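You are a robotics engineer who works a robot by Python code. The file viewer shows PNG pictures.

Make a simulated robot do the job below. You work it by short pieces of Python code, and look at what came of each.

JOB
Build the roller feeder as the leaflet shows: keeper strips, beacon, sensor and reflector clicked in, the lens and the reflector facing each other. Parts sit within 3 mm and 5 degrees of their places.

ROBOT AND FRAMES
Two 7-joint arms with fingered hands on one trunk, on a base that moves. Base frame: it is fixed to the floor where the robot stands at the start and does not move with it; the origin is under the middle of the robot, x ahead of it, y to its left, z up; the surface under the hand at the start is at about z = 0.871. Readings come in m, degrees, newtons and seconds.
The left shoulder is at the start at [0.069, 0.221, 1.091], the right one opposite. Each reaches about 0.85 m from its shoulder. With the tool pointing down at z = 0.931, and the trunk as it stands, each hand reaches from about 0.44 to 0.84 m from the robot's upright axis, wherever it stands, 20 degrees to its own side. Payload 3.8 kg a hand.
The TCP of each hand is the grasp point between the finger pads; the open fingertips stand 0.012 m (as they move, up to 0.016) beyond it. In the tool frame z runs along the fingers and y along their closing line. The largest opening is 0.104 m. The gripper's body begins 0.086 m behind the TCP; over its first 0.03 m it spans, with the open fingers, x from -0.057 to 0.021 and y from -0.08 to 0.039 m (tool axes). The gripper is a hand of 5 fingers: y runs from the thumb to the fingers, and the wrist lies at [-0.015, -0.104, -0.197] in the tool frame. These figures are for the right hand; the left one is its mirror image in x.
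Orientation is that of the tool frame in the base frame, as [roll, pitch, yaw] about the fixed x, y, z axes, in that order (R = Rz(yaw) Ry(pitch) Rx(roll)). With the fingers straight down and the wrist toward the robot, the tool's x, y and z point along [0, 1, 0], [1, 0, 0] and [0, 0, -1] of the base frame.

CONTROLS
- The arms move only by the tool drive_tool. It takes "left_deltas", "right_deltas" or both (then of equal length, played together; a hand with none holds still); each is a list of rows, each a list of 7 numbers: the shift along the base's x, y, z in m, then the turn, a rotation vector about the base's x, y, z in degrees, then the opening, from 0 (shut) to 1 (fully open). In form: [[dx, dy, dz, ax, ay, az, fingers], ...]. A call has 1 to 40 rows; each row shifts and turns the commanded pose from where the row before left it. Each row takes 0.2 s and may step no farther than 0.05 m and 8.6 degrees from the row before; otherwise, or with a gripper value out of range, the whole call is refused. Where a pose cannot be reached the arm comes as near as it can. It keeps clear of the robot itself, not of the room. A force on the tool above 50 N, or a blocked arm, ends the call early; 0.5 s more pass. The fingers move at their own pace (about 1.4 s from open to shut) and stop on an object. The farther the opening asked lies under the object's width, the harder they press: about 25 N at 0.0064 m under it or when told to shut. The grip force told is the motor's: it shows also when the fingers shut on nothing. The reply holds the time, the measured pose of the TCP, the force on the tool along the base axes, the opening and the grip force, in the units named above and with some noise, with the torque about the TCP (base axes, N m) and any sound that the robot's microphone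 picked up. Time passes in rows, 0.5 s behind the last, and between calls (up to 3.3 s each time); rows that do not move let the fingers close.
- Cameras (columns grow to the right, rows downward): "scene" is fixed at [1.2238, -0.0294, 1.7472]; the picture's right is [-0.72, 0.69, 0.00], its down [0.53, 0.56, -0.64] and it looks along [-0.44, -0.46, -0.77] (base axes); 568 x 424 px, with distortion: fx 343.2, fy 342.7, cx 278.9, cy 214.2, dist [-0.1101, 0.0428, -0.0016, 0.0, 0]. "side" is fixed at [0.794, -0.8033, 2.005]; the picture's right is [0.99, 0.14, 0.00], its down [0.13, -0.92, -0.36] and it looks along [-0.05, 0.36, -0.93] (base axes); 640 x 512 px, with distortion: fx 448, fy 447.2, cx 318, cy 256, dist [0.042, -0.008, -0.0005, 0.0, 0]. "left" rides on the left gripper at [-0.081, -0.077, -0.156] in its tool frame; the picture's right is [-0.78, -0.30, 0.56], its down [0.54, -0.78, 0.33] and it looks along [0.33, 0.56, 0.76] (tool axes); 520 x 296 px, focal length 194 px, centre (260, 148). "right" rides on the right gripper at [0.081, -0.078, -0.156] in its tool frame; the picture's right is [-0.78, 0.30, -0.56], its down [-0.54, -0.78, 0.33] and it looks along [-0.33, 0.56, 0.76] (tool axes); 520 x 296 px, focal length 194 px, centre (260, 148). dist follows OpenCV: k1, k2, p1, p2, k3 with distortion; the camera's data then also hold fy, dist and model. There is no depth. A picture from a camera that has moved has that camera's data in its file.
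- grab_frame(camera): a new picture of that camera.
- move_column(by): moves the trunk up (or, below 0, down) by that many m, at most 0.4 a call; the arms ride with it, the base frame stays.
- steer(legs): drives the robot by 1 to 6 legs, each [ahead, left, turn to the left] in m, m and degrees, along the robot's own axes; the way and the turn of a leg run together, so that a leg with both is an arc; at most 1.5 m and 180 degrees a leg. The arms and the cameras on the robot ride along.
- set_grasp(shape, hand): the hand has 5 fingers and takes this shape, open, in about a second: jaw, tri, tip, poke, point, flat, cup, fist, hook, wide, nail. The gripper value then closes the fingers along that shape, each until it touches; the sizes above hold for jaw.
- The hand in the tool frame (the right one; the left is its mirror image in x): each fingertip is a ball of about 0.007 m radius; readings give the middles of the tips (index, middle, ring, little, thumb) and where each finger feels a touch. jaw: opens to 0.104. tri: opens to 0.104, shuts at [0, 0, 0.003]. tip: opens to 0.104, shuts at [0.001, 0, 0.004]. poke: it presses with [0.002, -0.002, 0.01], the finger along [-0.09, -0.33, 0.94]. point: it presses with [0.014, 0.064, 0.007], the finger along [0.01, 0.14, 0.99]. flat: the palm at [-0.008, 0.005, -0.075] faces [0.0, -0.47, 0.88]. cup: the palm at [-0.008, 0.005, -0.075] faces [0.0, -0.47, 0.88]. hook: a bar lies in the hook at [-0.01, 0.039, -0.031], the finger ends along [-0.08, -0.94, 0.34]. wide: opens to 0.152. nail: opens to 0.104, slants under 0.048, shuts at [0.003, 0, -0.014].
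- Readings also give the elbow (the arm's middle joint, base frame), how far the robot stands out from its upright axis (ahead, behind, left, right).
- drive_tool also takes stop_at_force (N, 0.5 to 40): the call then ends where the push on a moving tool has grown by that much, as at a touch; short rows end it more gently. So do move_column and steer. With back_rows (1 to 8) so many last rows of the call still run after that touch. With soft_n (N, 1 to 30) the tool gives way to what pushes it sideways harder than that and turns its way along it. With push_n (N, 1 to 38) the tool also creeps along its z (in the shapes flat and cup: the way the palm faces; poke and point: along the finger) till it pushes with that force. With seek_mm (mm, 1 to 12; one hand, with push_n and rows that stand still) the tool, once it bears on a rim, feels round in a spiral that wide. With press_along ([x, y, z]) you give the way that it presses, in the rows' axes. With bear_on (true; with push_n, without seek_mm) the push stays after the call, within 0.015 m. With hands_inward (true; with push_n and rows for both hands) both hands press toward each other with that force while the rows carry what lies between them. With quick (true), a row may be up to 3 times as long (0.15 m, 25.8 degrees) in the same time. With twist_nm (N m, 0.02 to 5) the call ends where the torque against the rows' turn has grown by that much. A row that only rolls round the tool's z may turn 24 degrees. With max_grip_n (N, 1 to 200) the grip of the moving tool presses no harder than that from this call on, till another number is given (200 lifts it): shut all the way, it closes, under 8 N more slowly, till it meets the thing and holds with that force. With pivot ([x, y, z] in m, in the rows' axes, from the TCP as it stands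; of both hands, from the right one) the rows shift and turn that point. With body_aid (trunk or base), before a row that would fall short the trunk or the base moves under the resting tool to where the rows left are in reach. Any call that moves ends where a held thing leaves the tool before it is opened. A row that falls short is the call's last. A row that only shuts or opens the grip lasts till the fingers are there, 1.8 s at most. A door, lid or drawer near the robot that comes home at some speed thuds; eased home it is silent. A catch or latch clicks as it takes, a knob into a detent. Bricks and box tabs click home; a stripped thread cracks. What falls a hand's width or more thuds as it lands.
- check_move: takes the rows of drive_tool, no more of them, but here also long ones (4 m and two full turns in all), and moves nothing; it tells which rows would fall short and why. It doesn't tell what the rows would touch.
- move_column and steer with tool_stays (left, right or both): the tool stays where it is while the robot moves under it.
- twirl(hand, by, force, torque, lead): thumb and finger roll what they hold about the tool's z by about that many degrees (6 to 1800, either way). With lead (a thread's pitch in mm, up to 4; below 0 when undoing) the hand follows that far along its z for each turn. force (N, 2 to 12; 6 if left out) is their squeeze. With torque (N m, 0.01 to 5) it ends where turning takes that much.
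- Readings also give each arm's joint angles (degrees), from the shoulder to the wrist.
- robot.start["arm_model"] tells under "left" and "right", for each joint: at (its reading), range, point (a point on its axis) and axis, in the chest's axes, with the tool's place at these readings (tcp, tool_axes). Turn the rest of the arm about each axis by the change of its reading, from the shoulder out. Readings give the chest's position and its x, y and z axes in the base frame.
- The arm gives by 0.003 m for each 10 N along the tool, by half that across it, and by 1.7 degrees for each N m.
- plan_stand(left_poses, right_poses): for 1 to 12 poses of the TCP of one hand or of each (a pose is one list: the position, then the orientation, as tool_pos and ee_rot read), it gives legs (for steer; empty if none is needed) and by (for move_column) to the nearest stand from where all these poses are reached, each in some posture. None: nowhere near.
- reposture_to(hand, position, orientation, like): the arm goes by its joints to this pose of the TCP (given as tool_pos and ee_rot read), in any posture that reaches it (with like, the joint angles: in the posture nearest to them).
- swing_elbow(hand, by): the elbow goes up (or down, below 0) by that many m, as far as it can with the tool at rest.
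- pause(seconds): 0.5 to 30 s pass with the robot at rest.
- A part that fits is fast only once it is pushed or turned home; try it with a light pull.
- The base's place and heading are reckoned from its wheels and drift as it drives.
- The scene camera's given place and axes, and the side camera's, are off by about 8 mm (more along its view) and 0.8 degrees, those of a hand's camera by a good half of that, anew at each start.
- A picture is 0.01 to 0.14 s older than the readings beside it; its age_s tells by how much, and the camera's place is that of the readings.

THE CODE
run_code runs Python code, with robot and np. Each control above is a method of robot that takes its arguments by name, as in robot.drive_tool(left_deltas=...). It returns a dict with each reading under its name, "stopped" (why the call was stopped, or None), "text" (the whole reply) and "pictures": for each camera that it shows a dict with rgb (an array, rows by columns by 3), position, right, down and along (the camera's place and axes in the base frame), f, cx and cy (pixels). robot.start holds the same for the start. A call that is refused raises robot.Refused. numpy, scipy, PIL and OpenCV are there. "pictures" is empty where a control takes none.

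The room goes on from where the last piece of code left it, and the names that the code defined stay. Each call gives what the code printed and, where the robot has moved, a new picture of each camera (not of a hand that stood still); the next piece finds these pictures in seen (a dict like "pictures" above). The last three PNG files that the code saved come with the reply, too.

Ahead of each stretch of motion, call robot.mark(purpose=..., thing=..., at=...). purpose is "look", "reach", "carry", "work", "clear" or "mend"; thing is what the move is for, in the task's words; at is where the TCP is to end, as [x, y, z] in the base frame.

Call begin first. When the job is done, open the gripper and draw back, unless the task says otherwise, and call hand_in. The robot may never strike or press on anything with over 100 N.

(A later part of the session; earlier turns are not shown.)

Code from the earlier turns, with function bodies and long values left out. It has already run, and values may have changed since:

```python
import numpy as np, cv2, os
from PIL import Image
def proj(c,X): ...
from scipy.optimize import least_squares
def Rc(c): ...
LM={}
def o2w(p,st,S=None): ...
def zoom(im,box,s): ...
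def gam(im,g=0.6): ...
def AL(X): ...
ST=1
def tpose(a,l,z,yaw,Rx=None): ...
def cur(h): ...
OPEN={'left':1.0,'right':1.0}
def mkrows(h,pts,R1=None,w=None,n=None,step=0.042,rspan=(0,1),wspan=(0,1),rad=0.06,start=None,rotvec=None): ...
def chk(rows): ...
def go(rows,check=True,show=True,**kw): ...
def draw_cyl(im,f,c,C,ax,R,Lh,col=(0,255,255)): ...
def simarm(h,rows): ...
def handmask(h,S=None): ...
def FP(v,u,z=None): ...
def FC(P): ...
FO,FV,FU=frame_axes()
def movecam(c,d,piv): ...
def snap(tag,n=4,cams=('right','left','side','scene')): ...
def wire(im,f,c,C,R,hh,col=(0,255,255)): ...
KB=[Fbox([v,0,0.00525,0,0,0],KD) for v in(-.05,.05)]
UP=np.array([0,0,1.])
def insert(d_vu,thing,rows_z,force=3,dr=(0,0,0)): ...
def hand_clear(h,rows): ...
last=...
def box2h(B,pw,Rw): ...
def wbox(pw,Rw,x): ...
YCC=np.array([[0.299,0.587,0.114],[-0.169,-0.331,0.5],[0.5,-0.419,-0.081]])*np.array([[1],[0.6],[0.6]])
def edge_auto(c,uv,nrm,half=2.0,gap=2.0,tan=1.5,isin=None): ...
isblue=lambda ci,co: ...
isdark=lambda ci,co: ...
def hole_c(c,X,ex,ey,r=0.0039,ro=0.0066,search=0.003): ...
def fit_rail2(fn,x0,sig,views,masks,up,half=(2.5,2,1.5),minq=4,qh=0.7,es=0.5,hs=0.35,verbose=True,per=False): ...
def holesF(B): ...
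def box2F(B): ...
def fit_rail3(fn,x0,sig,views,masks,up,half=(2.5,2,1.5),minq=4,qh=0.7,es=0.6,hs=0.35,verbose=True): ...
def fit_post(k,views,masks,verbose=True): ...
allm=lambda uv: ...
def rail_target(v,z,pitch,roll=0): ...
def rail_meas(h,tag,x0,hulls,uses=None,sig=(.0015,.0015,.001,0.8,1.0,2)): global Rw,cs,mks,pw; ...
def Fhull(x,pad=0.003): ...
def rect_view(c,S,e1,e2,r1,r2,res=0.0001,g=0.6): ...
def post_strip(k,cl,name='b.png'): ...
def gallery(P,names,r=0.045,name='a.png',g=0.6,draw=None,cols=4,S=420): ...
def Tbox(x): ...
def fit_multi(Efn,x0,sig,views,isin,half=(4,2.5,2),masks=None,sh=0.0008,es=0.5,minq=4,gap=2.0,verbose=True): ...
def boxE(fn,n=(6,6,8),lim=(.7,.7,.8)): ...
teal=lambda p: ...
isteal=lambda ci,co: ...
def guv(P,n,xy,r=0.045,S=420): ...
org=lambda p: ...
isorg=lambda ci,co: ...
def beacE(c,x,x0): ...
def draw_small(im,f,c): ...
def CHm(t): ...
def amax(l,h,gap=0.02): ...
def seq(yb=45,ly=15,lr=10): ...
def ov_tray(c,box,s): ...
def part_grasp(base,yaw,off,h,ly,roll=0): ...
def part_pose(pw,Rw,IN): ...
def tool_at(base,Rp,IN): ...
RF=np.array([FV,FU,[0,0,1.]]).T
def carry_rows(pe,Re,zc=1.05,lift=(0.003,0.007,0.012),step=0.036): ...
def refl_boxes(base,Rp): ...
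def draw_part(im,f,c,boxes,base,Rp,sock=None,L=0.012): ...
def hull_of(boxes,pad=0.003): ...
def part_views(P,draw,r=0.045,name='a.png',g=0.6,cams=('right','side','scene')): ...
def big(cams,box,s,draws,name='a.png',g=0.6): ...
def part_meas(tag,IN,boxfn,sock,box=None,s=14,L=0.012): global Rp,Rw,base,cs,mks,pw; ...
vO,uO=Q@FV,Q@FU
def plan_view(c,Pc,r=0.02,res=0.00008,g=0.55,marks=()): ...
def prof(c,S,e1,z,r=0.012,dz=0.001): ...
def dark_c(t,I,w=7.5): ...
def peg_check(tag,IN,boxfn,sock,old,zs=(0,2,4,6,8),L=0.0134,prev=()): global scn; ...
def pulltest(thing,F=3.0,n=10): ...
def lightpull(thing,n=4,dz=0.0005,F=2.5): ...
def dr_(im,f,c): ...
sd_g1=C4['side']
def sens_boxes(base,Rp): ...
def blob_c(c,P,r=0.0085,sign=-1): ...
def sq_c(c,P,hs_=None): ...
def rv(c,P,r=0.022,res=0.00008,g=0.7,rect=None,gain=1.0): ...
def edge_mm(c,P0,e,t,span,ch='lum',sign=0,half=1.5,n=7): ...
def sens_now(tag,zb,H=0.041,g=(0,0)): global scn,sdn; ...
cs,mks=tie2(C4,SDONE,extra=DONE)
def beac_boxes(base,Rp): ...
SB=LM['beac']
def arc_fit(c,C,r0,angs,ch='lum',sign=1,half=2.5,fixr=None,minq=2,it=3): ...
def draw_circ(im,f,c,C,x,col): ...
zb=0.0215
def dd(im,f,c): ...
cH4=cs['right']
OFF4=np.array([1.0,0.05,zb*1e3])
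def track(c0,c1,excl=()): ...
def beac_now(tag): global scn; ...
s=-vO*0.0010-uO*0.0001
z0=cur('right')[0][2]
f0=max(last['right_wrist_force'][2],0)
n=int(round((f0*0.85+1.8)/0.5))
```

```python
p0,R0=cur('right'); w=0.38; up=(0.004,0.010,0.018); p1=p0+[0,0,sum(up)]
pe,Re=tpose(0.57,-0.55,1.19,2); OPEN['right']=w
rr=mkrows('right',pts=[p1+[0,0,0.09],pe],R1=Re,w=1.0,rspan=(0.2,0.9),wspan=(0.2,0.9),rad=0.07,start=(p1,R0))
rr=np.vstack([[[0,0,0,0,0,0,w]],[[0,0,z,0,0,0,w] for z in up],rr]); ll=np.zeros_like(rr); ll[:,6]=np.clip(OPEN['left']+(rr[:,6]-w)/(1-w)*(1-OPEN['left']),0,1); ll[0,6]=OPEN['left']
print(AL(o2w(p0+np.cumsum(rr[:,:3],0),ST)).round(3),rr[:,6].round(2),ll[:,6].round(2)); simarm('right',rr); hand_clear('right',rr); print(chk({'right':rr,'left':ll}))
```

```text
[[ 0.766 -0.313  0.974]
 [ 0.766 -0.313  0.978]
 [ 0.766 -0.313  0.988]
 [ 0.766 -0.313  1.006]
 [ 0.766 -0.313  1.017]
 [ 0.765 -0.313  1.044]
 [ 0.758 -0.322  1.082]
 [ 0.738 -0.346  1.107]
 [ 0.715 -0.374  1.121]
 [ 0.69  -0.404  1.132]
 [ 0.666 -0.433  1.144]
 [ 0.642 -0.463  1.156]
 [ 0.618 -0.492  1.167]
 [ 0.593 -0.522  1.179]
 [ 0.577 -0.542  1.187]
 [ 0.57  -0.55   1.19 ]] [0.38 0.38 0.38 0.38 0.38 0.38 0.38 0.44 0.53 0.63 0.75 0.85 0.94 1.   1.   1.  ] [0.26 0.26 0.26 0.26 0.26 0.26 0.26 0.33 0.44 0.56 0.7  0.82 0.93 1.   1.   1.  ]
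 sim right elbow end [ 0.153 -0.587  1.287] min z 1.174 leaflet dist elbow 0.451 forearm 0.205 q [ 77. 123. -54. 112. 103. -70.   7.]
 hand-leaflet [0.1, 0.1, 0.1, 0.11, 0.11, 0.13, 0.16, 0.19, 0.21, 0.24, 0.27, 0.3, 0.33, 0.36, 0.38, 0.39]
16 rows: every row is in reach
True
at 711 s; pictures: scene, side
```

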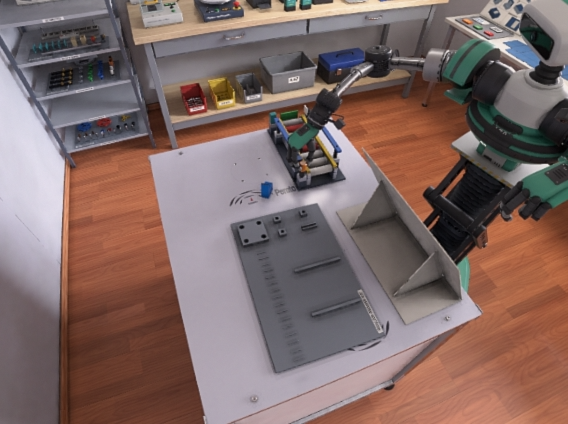

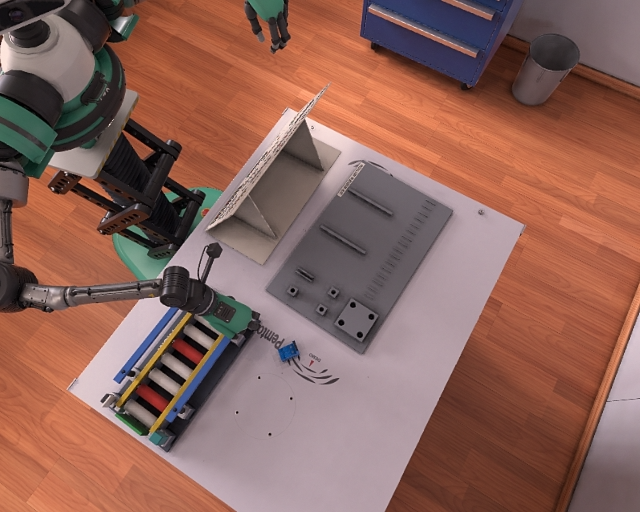

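```python
robot.mark(purpose='clear',thing='beacon',at=pe.tolist())
r=go({'right':rr,'left':ll},check=False)
C4=snap('z0',8)
for nm,cam,box,s in(('a.png','side',(90,275,275,460),7),('b.png','right',(40,60,330,296),5),('c.png','scene',(255,95,355,195),11)):
    im,f=zoom(gam(C4[cam]['rgb'],0.75),box,s); Image.fromarray(im).save(nm)
```

```text
t=717.7 stopped=None
 right: p=[0.4319, -0.7607, 1.1929] rot=[-179.7, 0.2, 77.5] F=[1.2, 0.6, -0.7] T=[-0.03, -0.05, 0.03] w=0.0973 g=0.3 q=[77.1, 122.3, -53.5, 111.3, 102.0, -70.8, 7.4] el=[0.0197, -0.6988, 1.2861]
 left: p=[0.564, -0.0091, 1.22] rot=[179.7, -0.1, 70.4] F=[-1.1, 0.4, 0.1] T=[0.03, 0.01, 0.0] w=0.099 g=0.1 q=[81.1, 57.9, -41.3, 115.7, 79.3, -95.8, 30.0] el=[0.3123, 0.2432, 1.2154]
 left joints allow a turn about the tool's z of: [130.0, -150.0]
 right joints allow a turn about the tool's z of: [190.0, -80.0]
  table right [ 0.5714 -0.5487  1.1929  1.8219]
  table left [ 0.5134  0.2122  1.22   -5.2776]
at 729 s; pictures: scene, right, left, side, a.png, b.png, c.png
```

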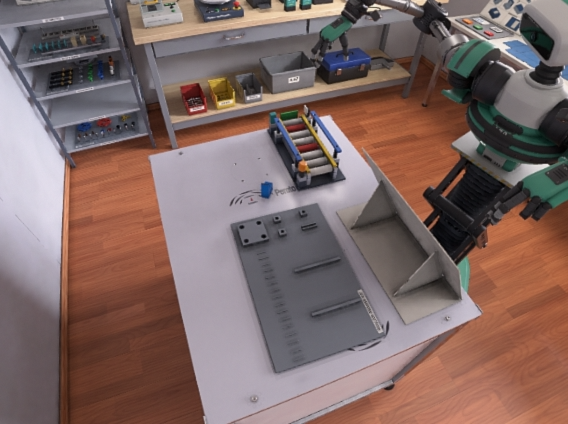

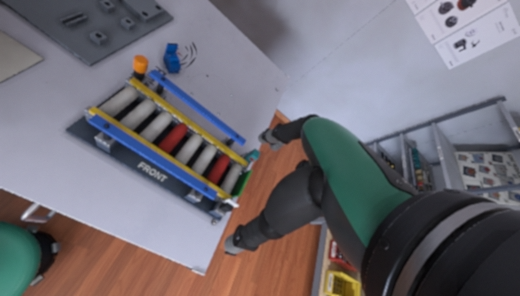

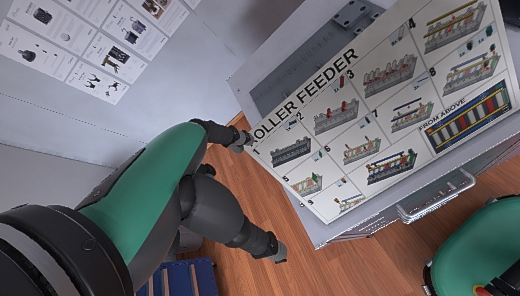

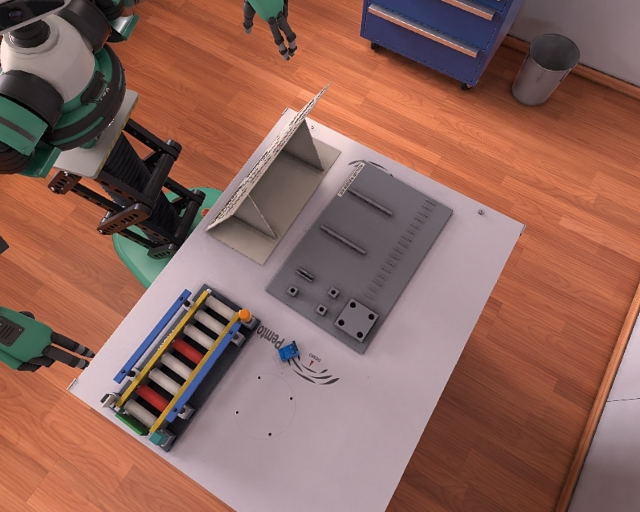

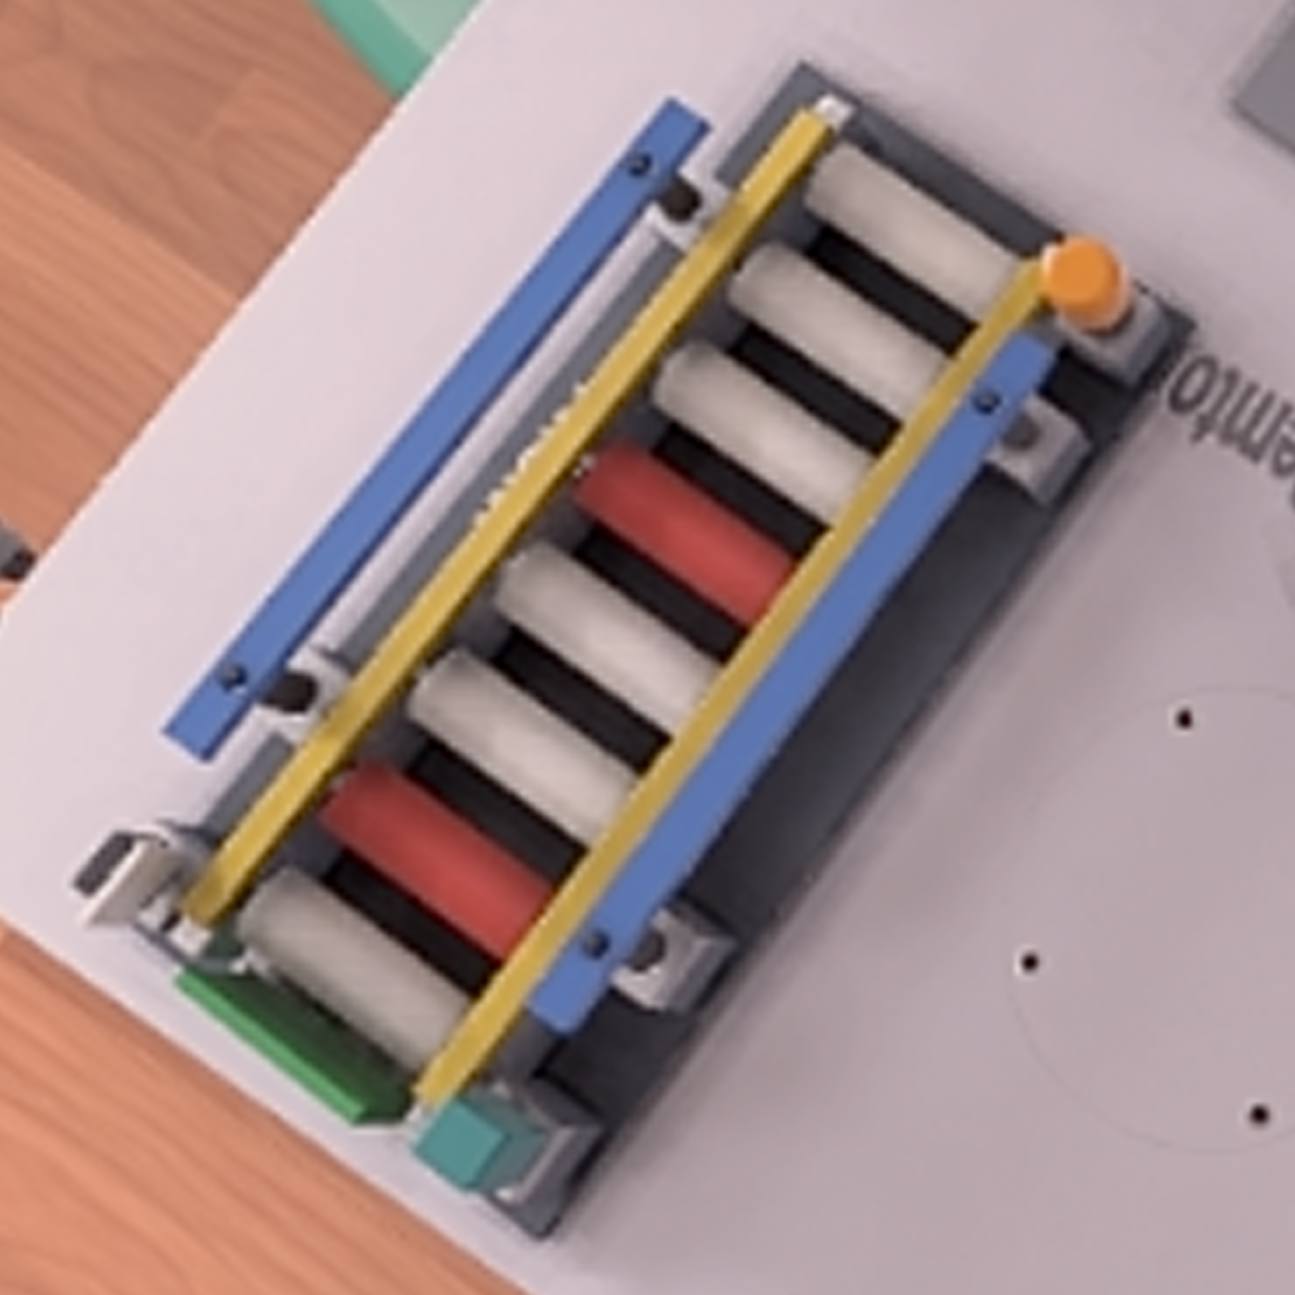

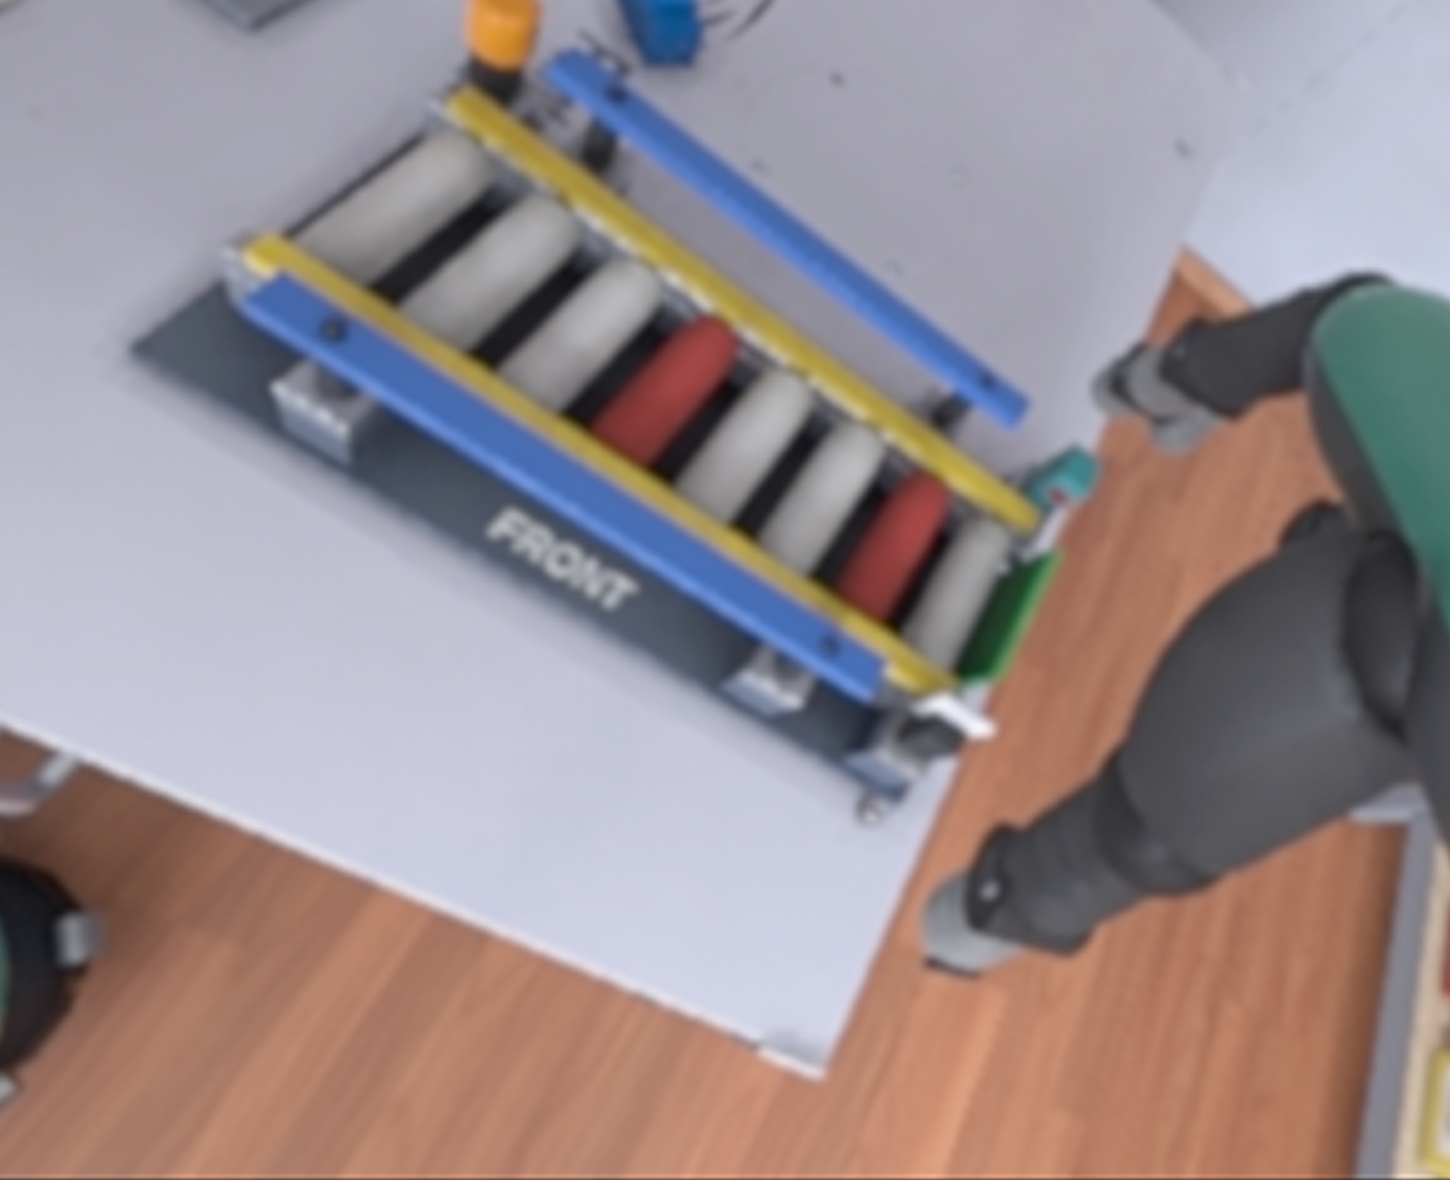

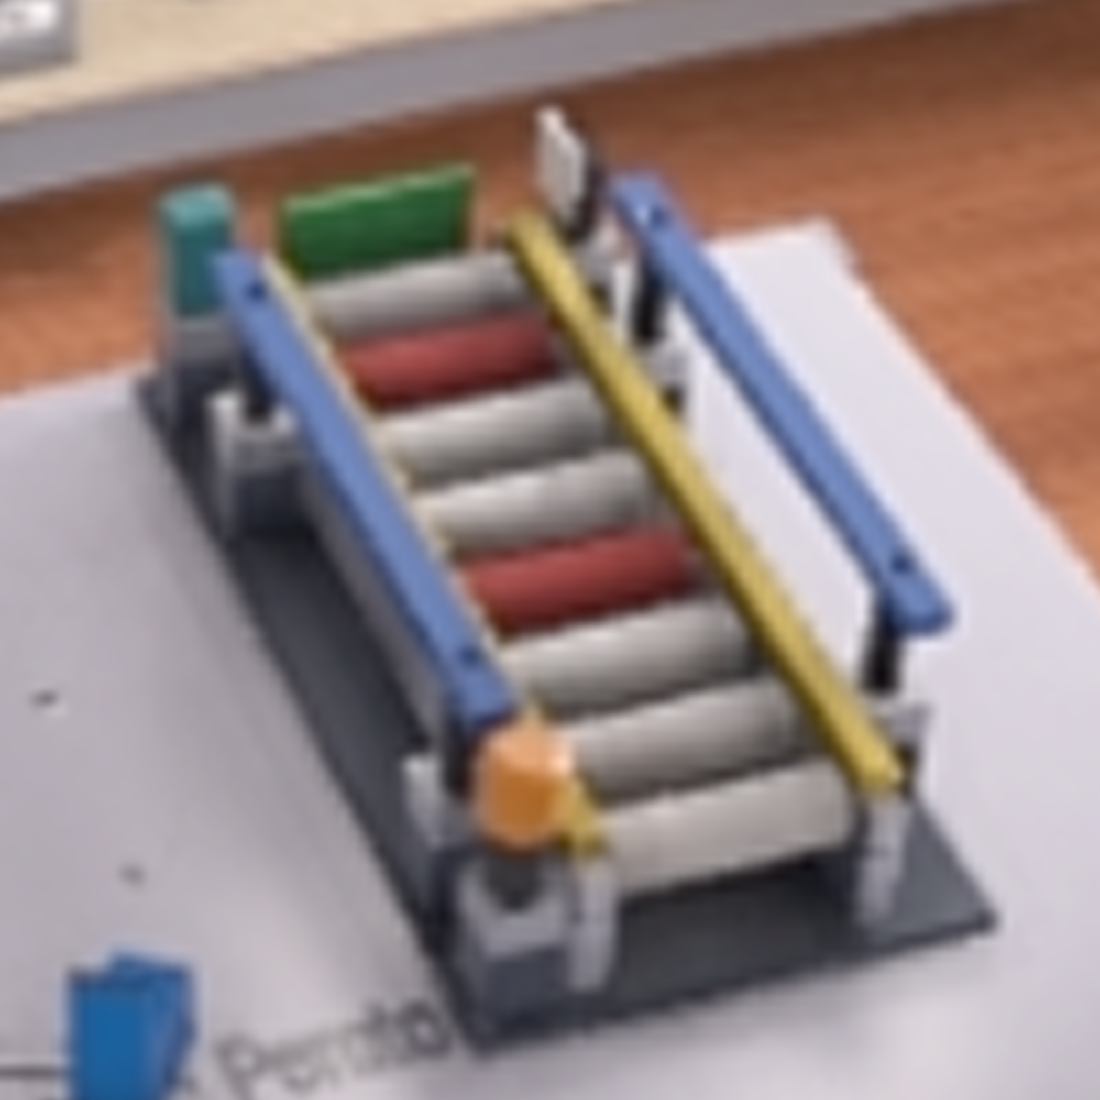

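```python
cl=C4['left']; im=cl['f32'].astype(np.float32)
q=np.float32([[419,113],[511,60],[523,105],[433,162]]); Wd,Hd=1200,560
M=cv2.getPerspectiveTransform(q,np.float32([[0,0],[Wd,0],[Wd,Hd],[0,Hd]])); top=np.clip(cv2.warpPerspective(im,M,(Wd,Hd),flags=cv2.INTER_CUBIC),0,255).astype(np.uint8)
sdz=dict(sd_g1,rgb=C4['side']['rgb'],f32=C4['side']['f32'])
pv=rect_view(sdz,FP(0,0,0.02),-FU,FV,(-0.22,0.22),(-0.12,0.12),0.44/Wd,0.7)[:,:Wd]
Image.fromarray(np.vstack([gam(top,0.7),pv])).save('a.png')
def dall(im,f,c):
    for b in refl_boxes(LM['refl'],RF): wire(im,f,c,*b)
    wire(im,f,c,LM['sens']+UP*0.021,RF,np.array([.011,.0095,.021]))
    draw_cyl(im,f,c,SB+UP*0.0407,UP,0.013,0.0128,(0,255,255)); draw_cyl(im,f,c,SB+UP*0.014,UP,0.010,0.014,(0,255,255))
    for C,R,hh in KB: wire(im,f,c,C,R,hh)
rows_=[]
for c in(sdz,C4['scene']):
    ims=[]
    for k in('refl','sens','beac'):
        gallery(LM[k]+UP*0.022,[c],r=0.045,name='t.png',cols=1,S=500,draw=dall); ims.append(np.array(Image.open('t.png')))
    rows_.append(np.hstack(ims))
Image.fromarray(np.vstack(rows_)).save('b.png')
Image.fromarray(np.hstack([rv(sdz,LM['refl']+UP*0.0435+FV*0.0084,rect=(.002,.014)),rv(sdz,LM['sens']+UP*0.042,rect=(.011,.0095)),rv(sdz,SB+UP*0.0535,rect=(.012,.012))])).save('c.png')
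```

```text
at 729 s; pictures: t.png, b.png, c.png
```

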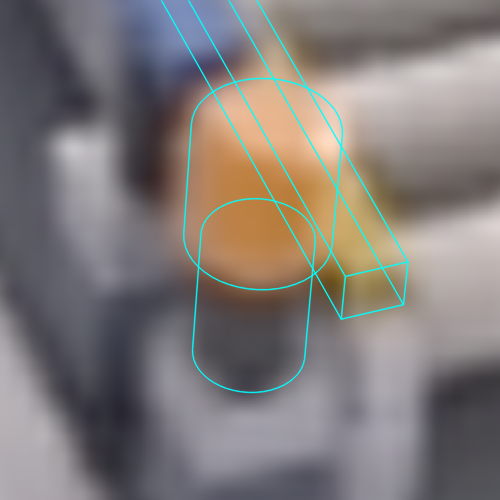

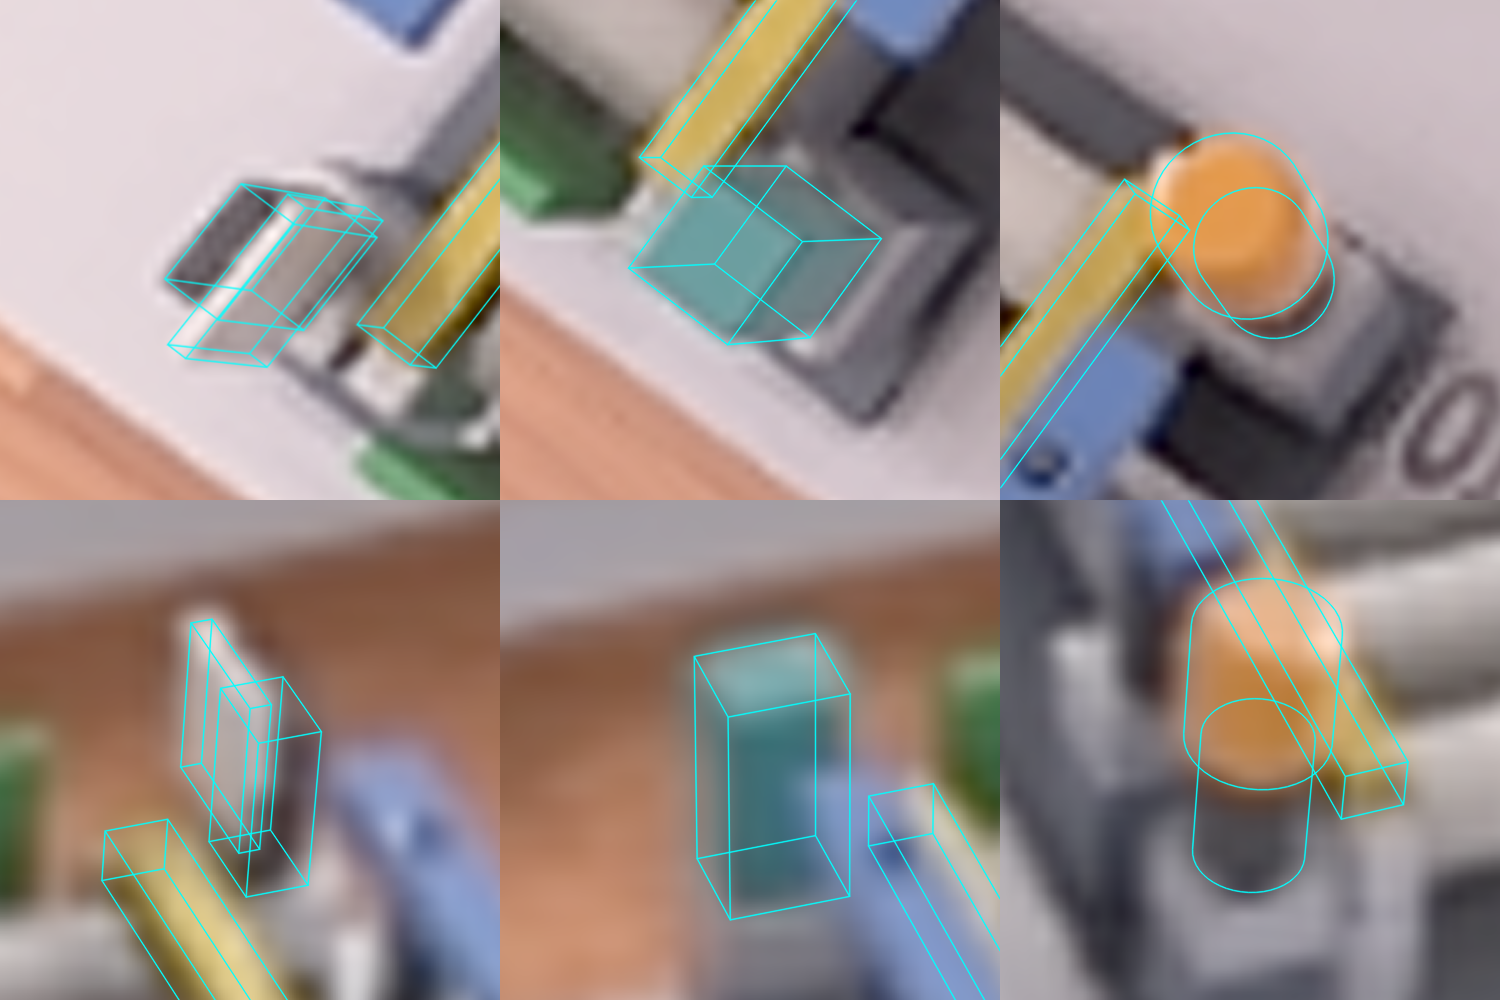

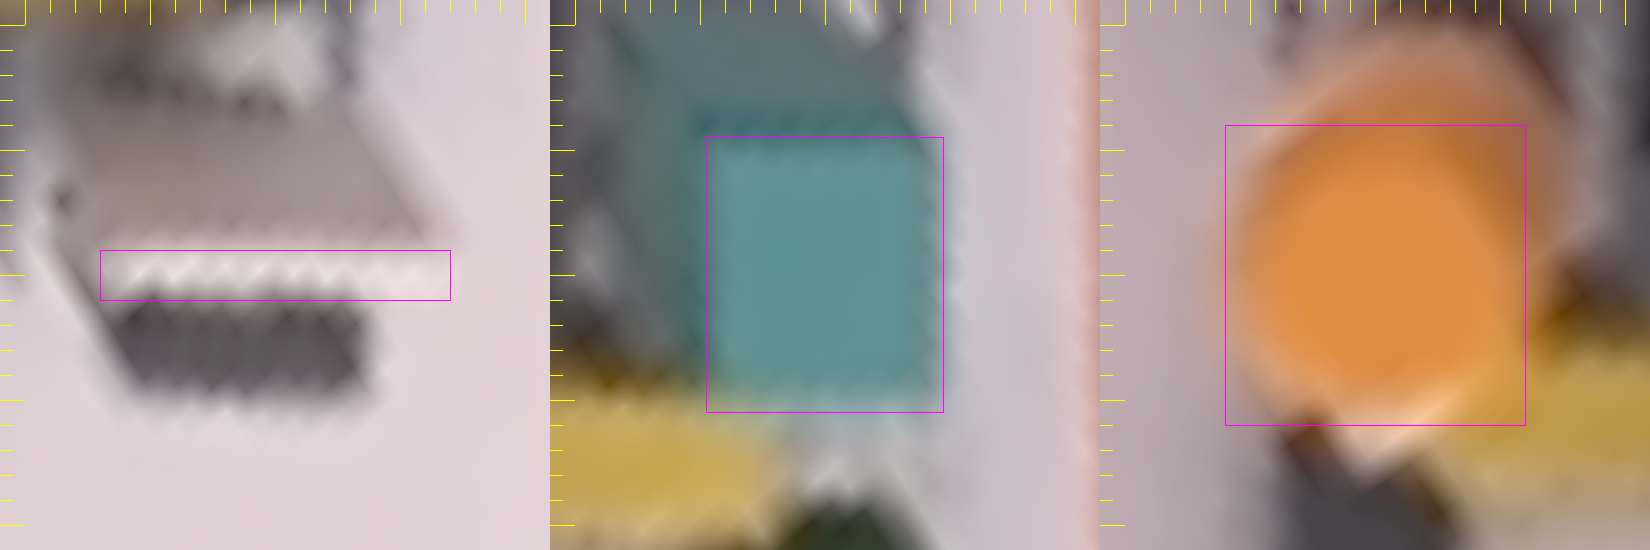

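```python
Image.fromarray(np.vstack([gam(top,0.7),pv])).save('a.png')
```

```text
at 729 s; pictures: a.png
```

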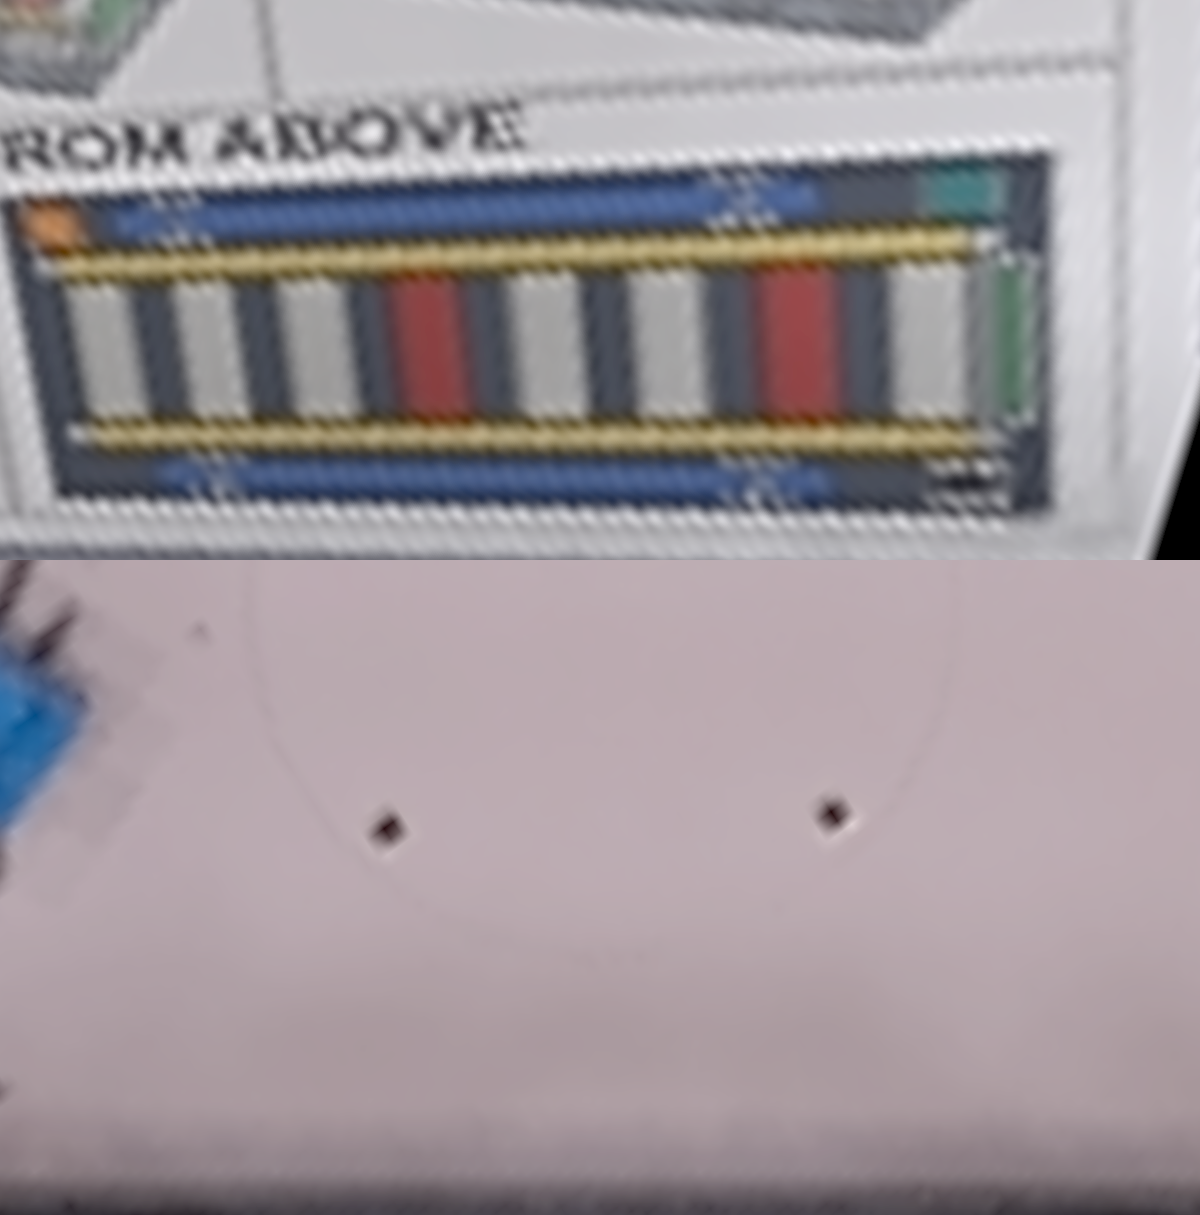

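Request:
hand_in()

```text
Handed in.
```

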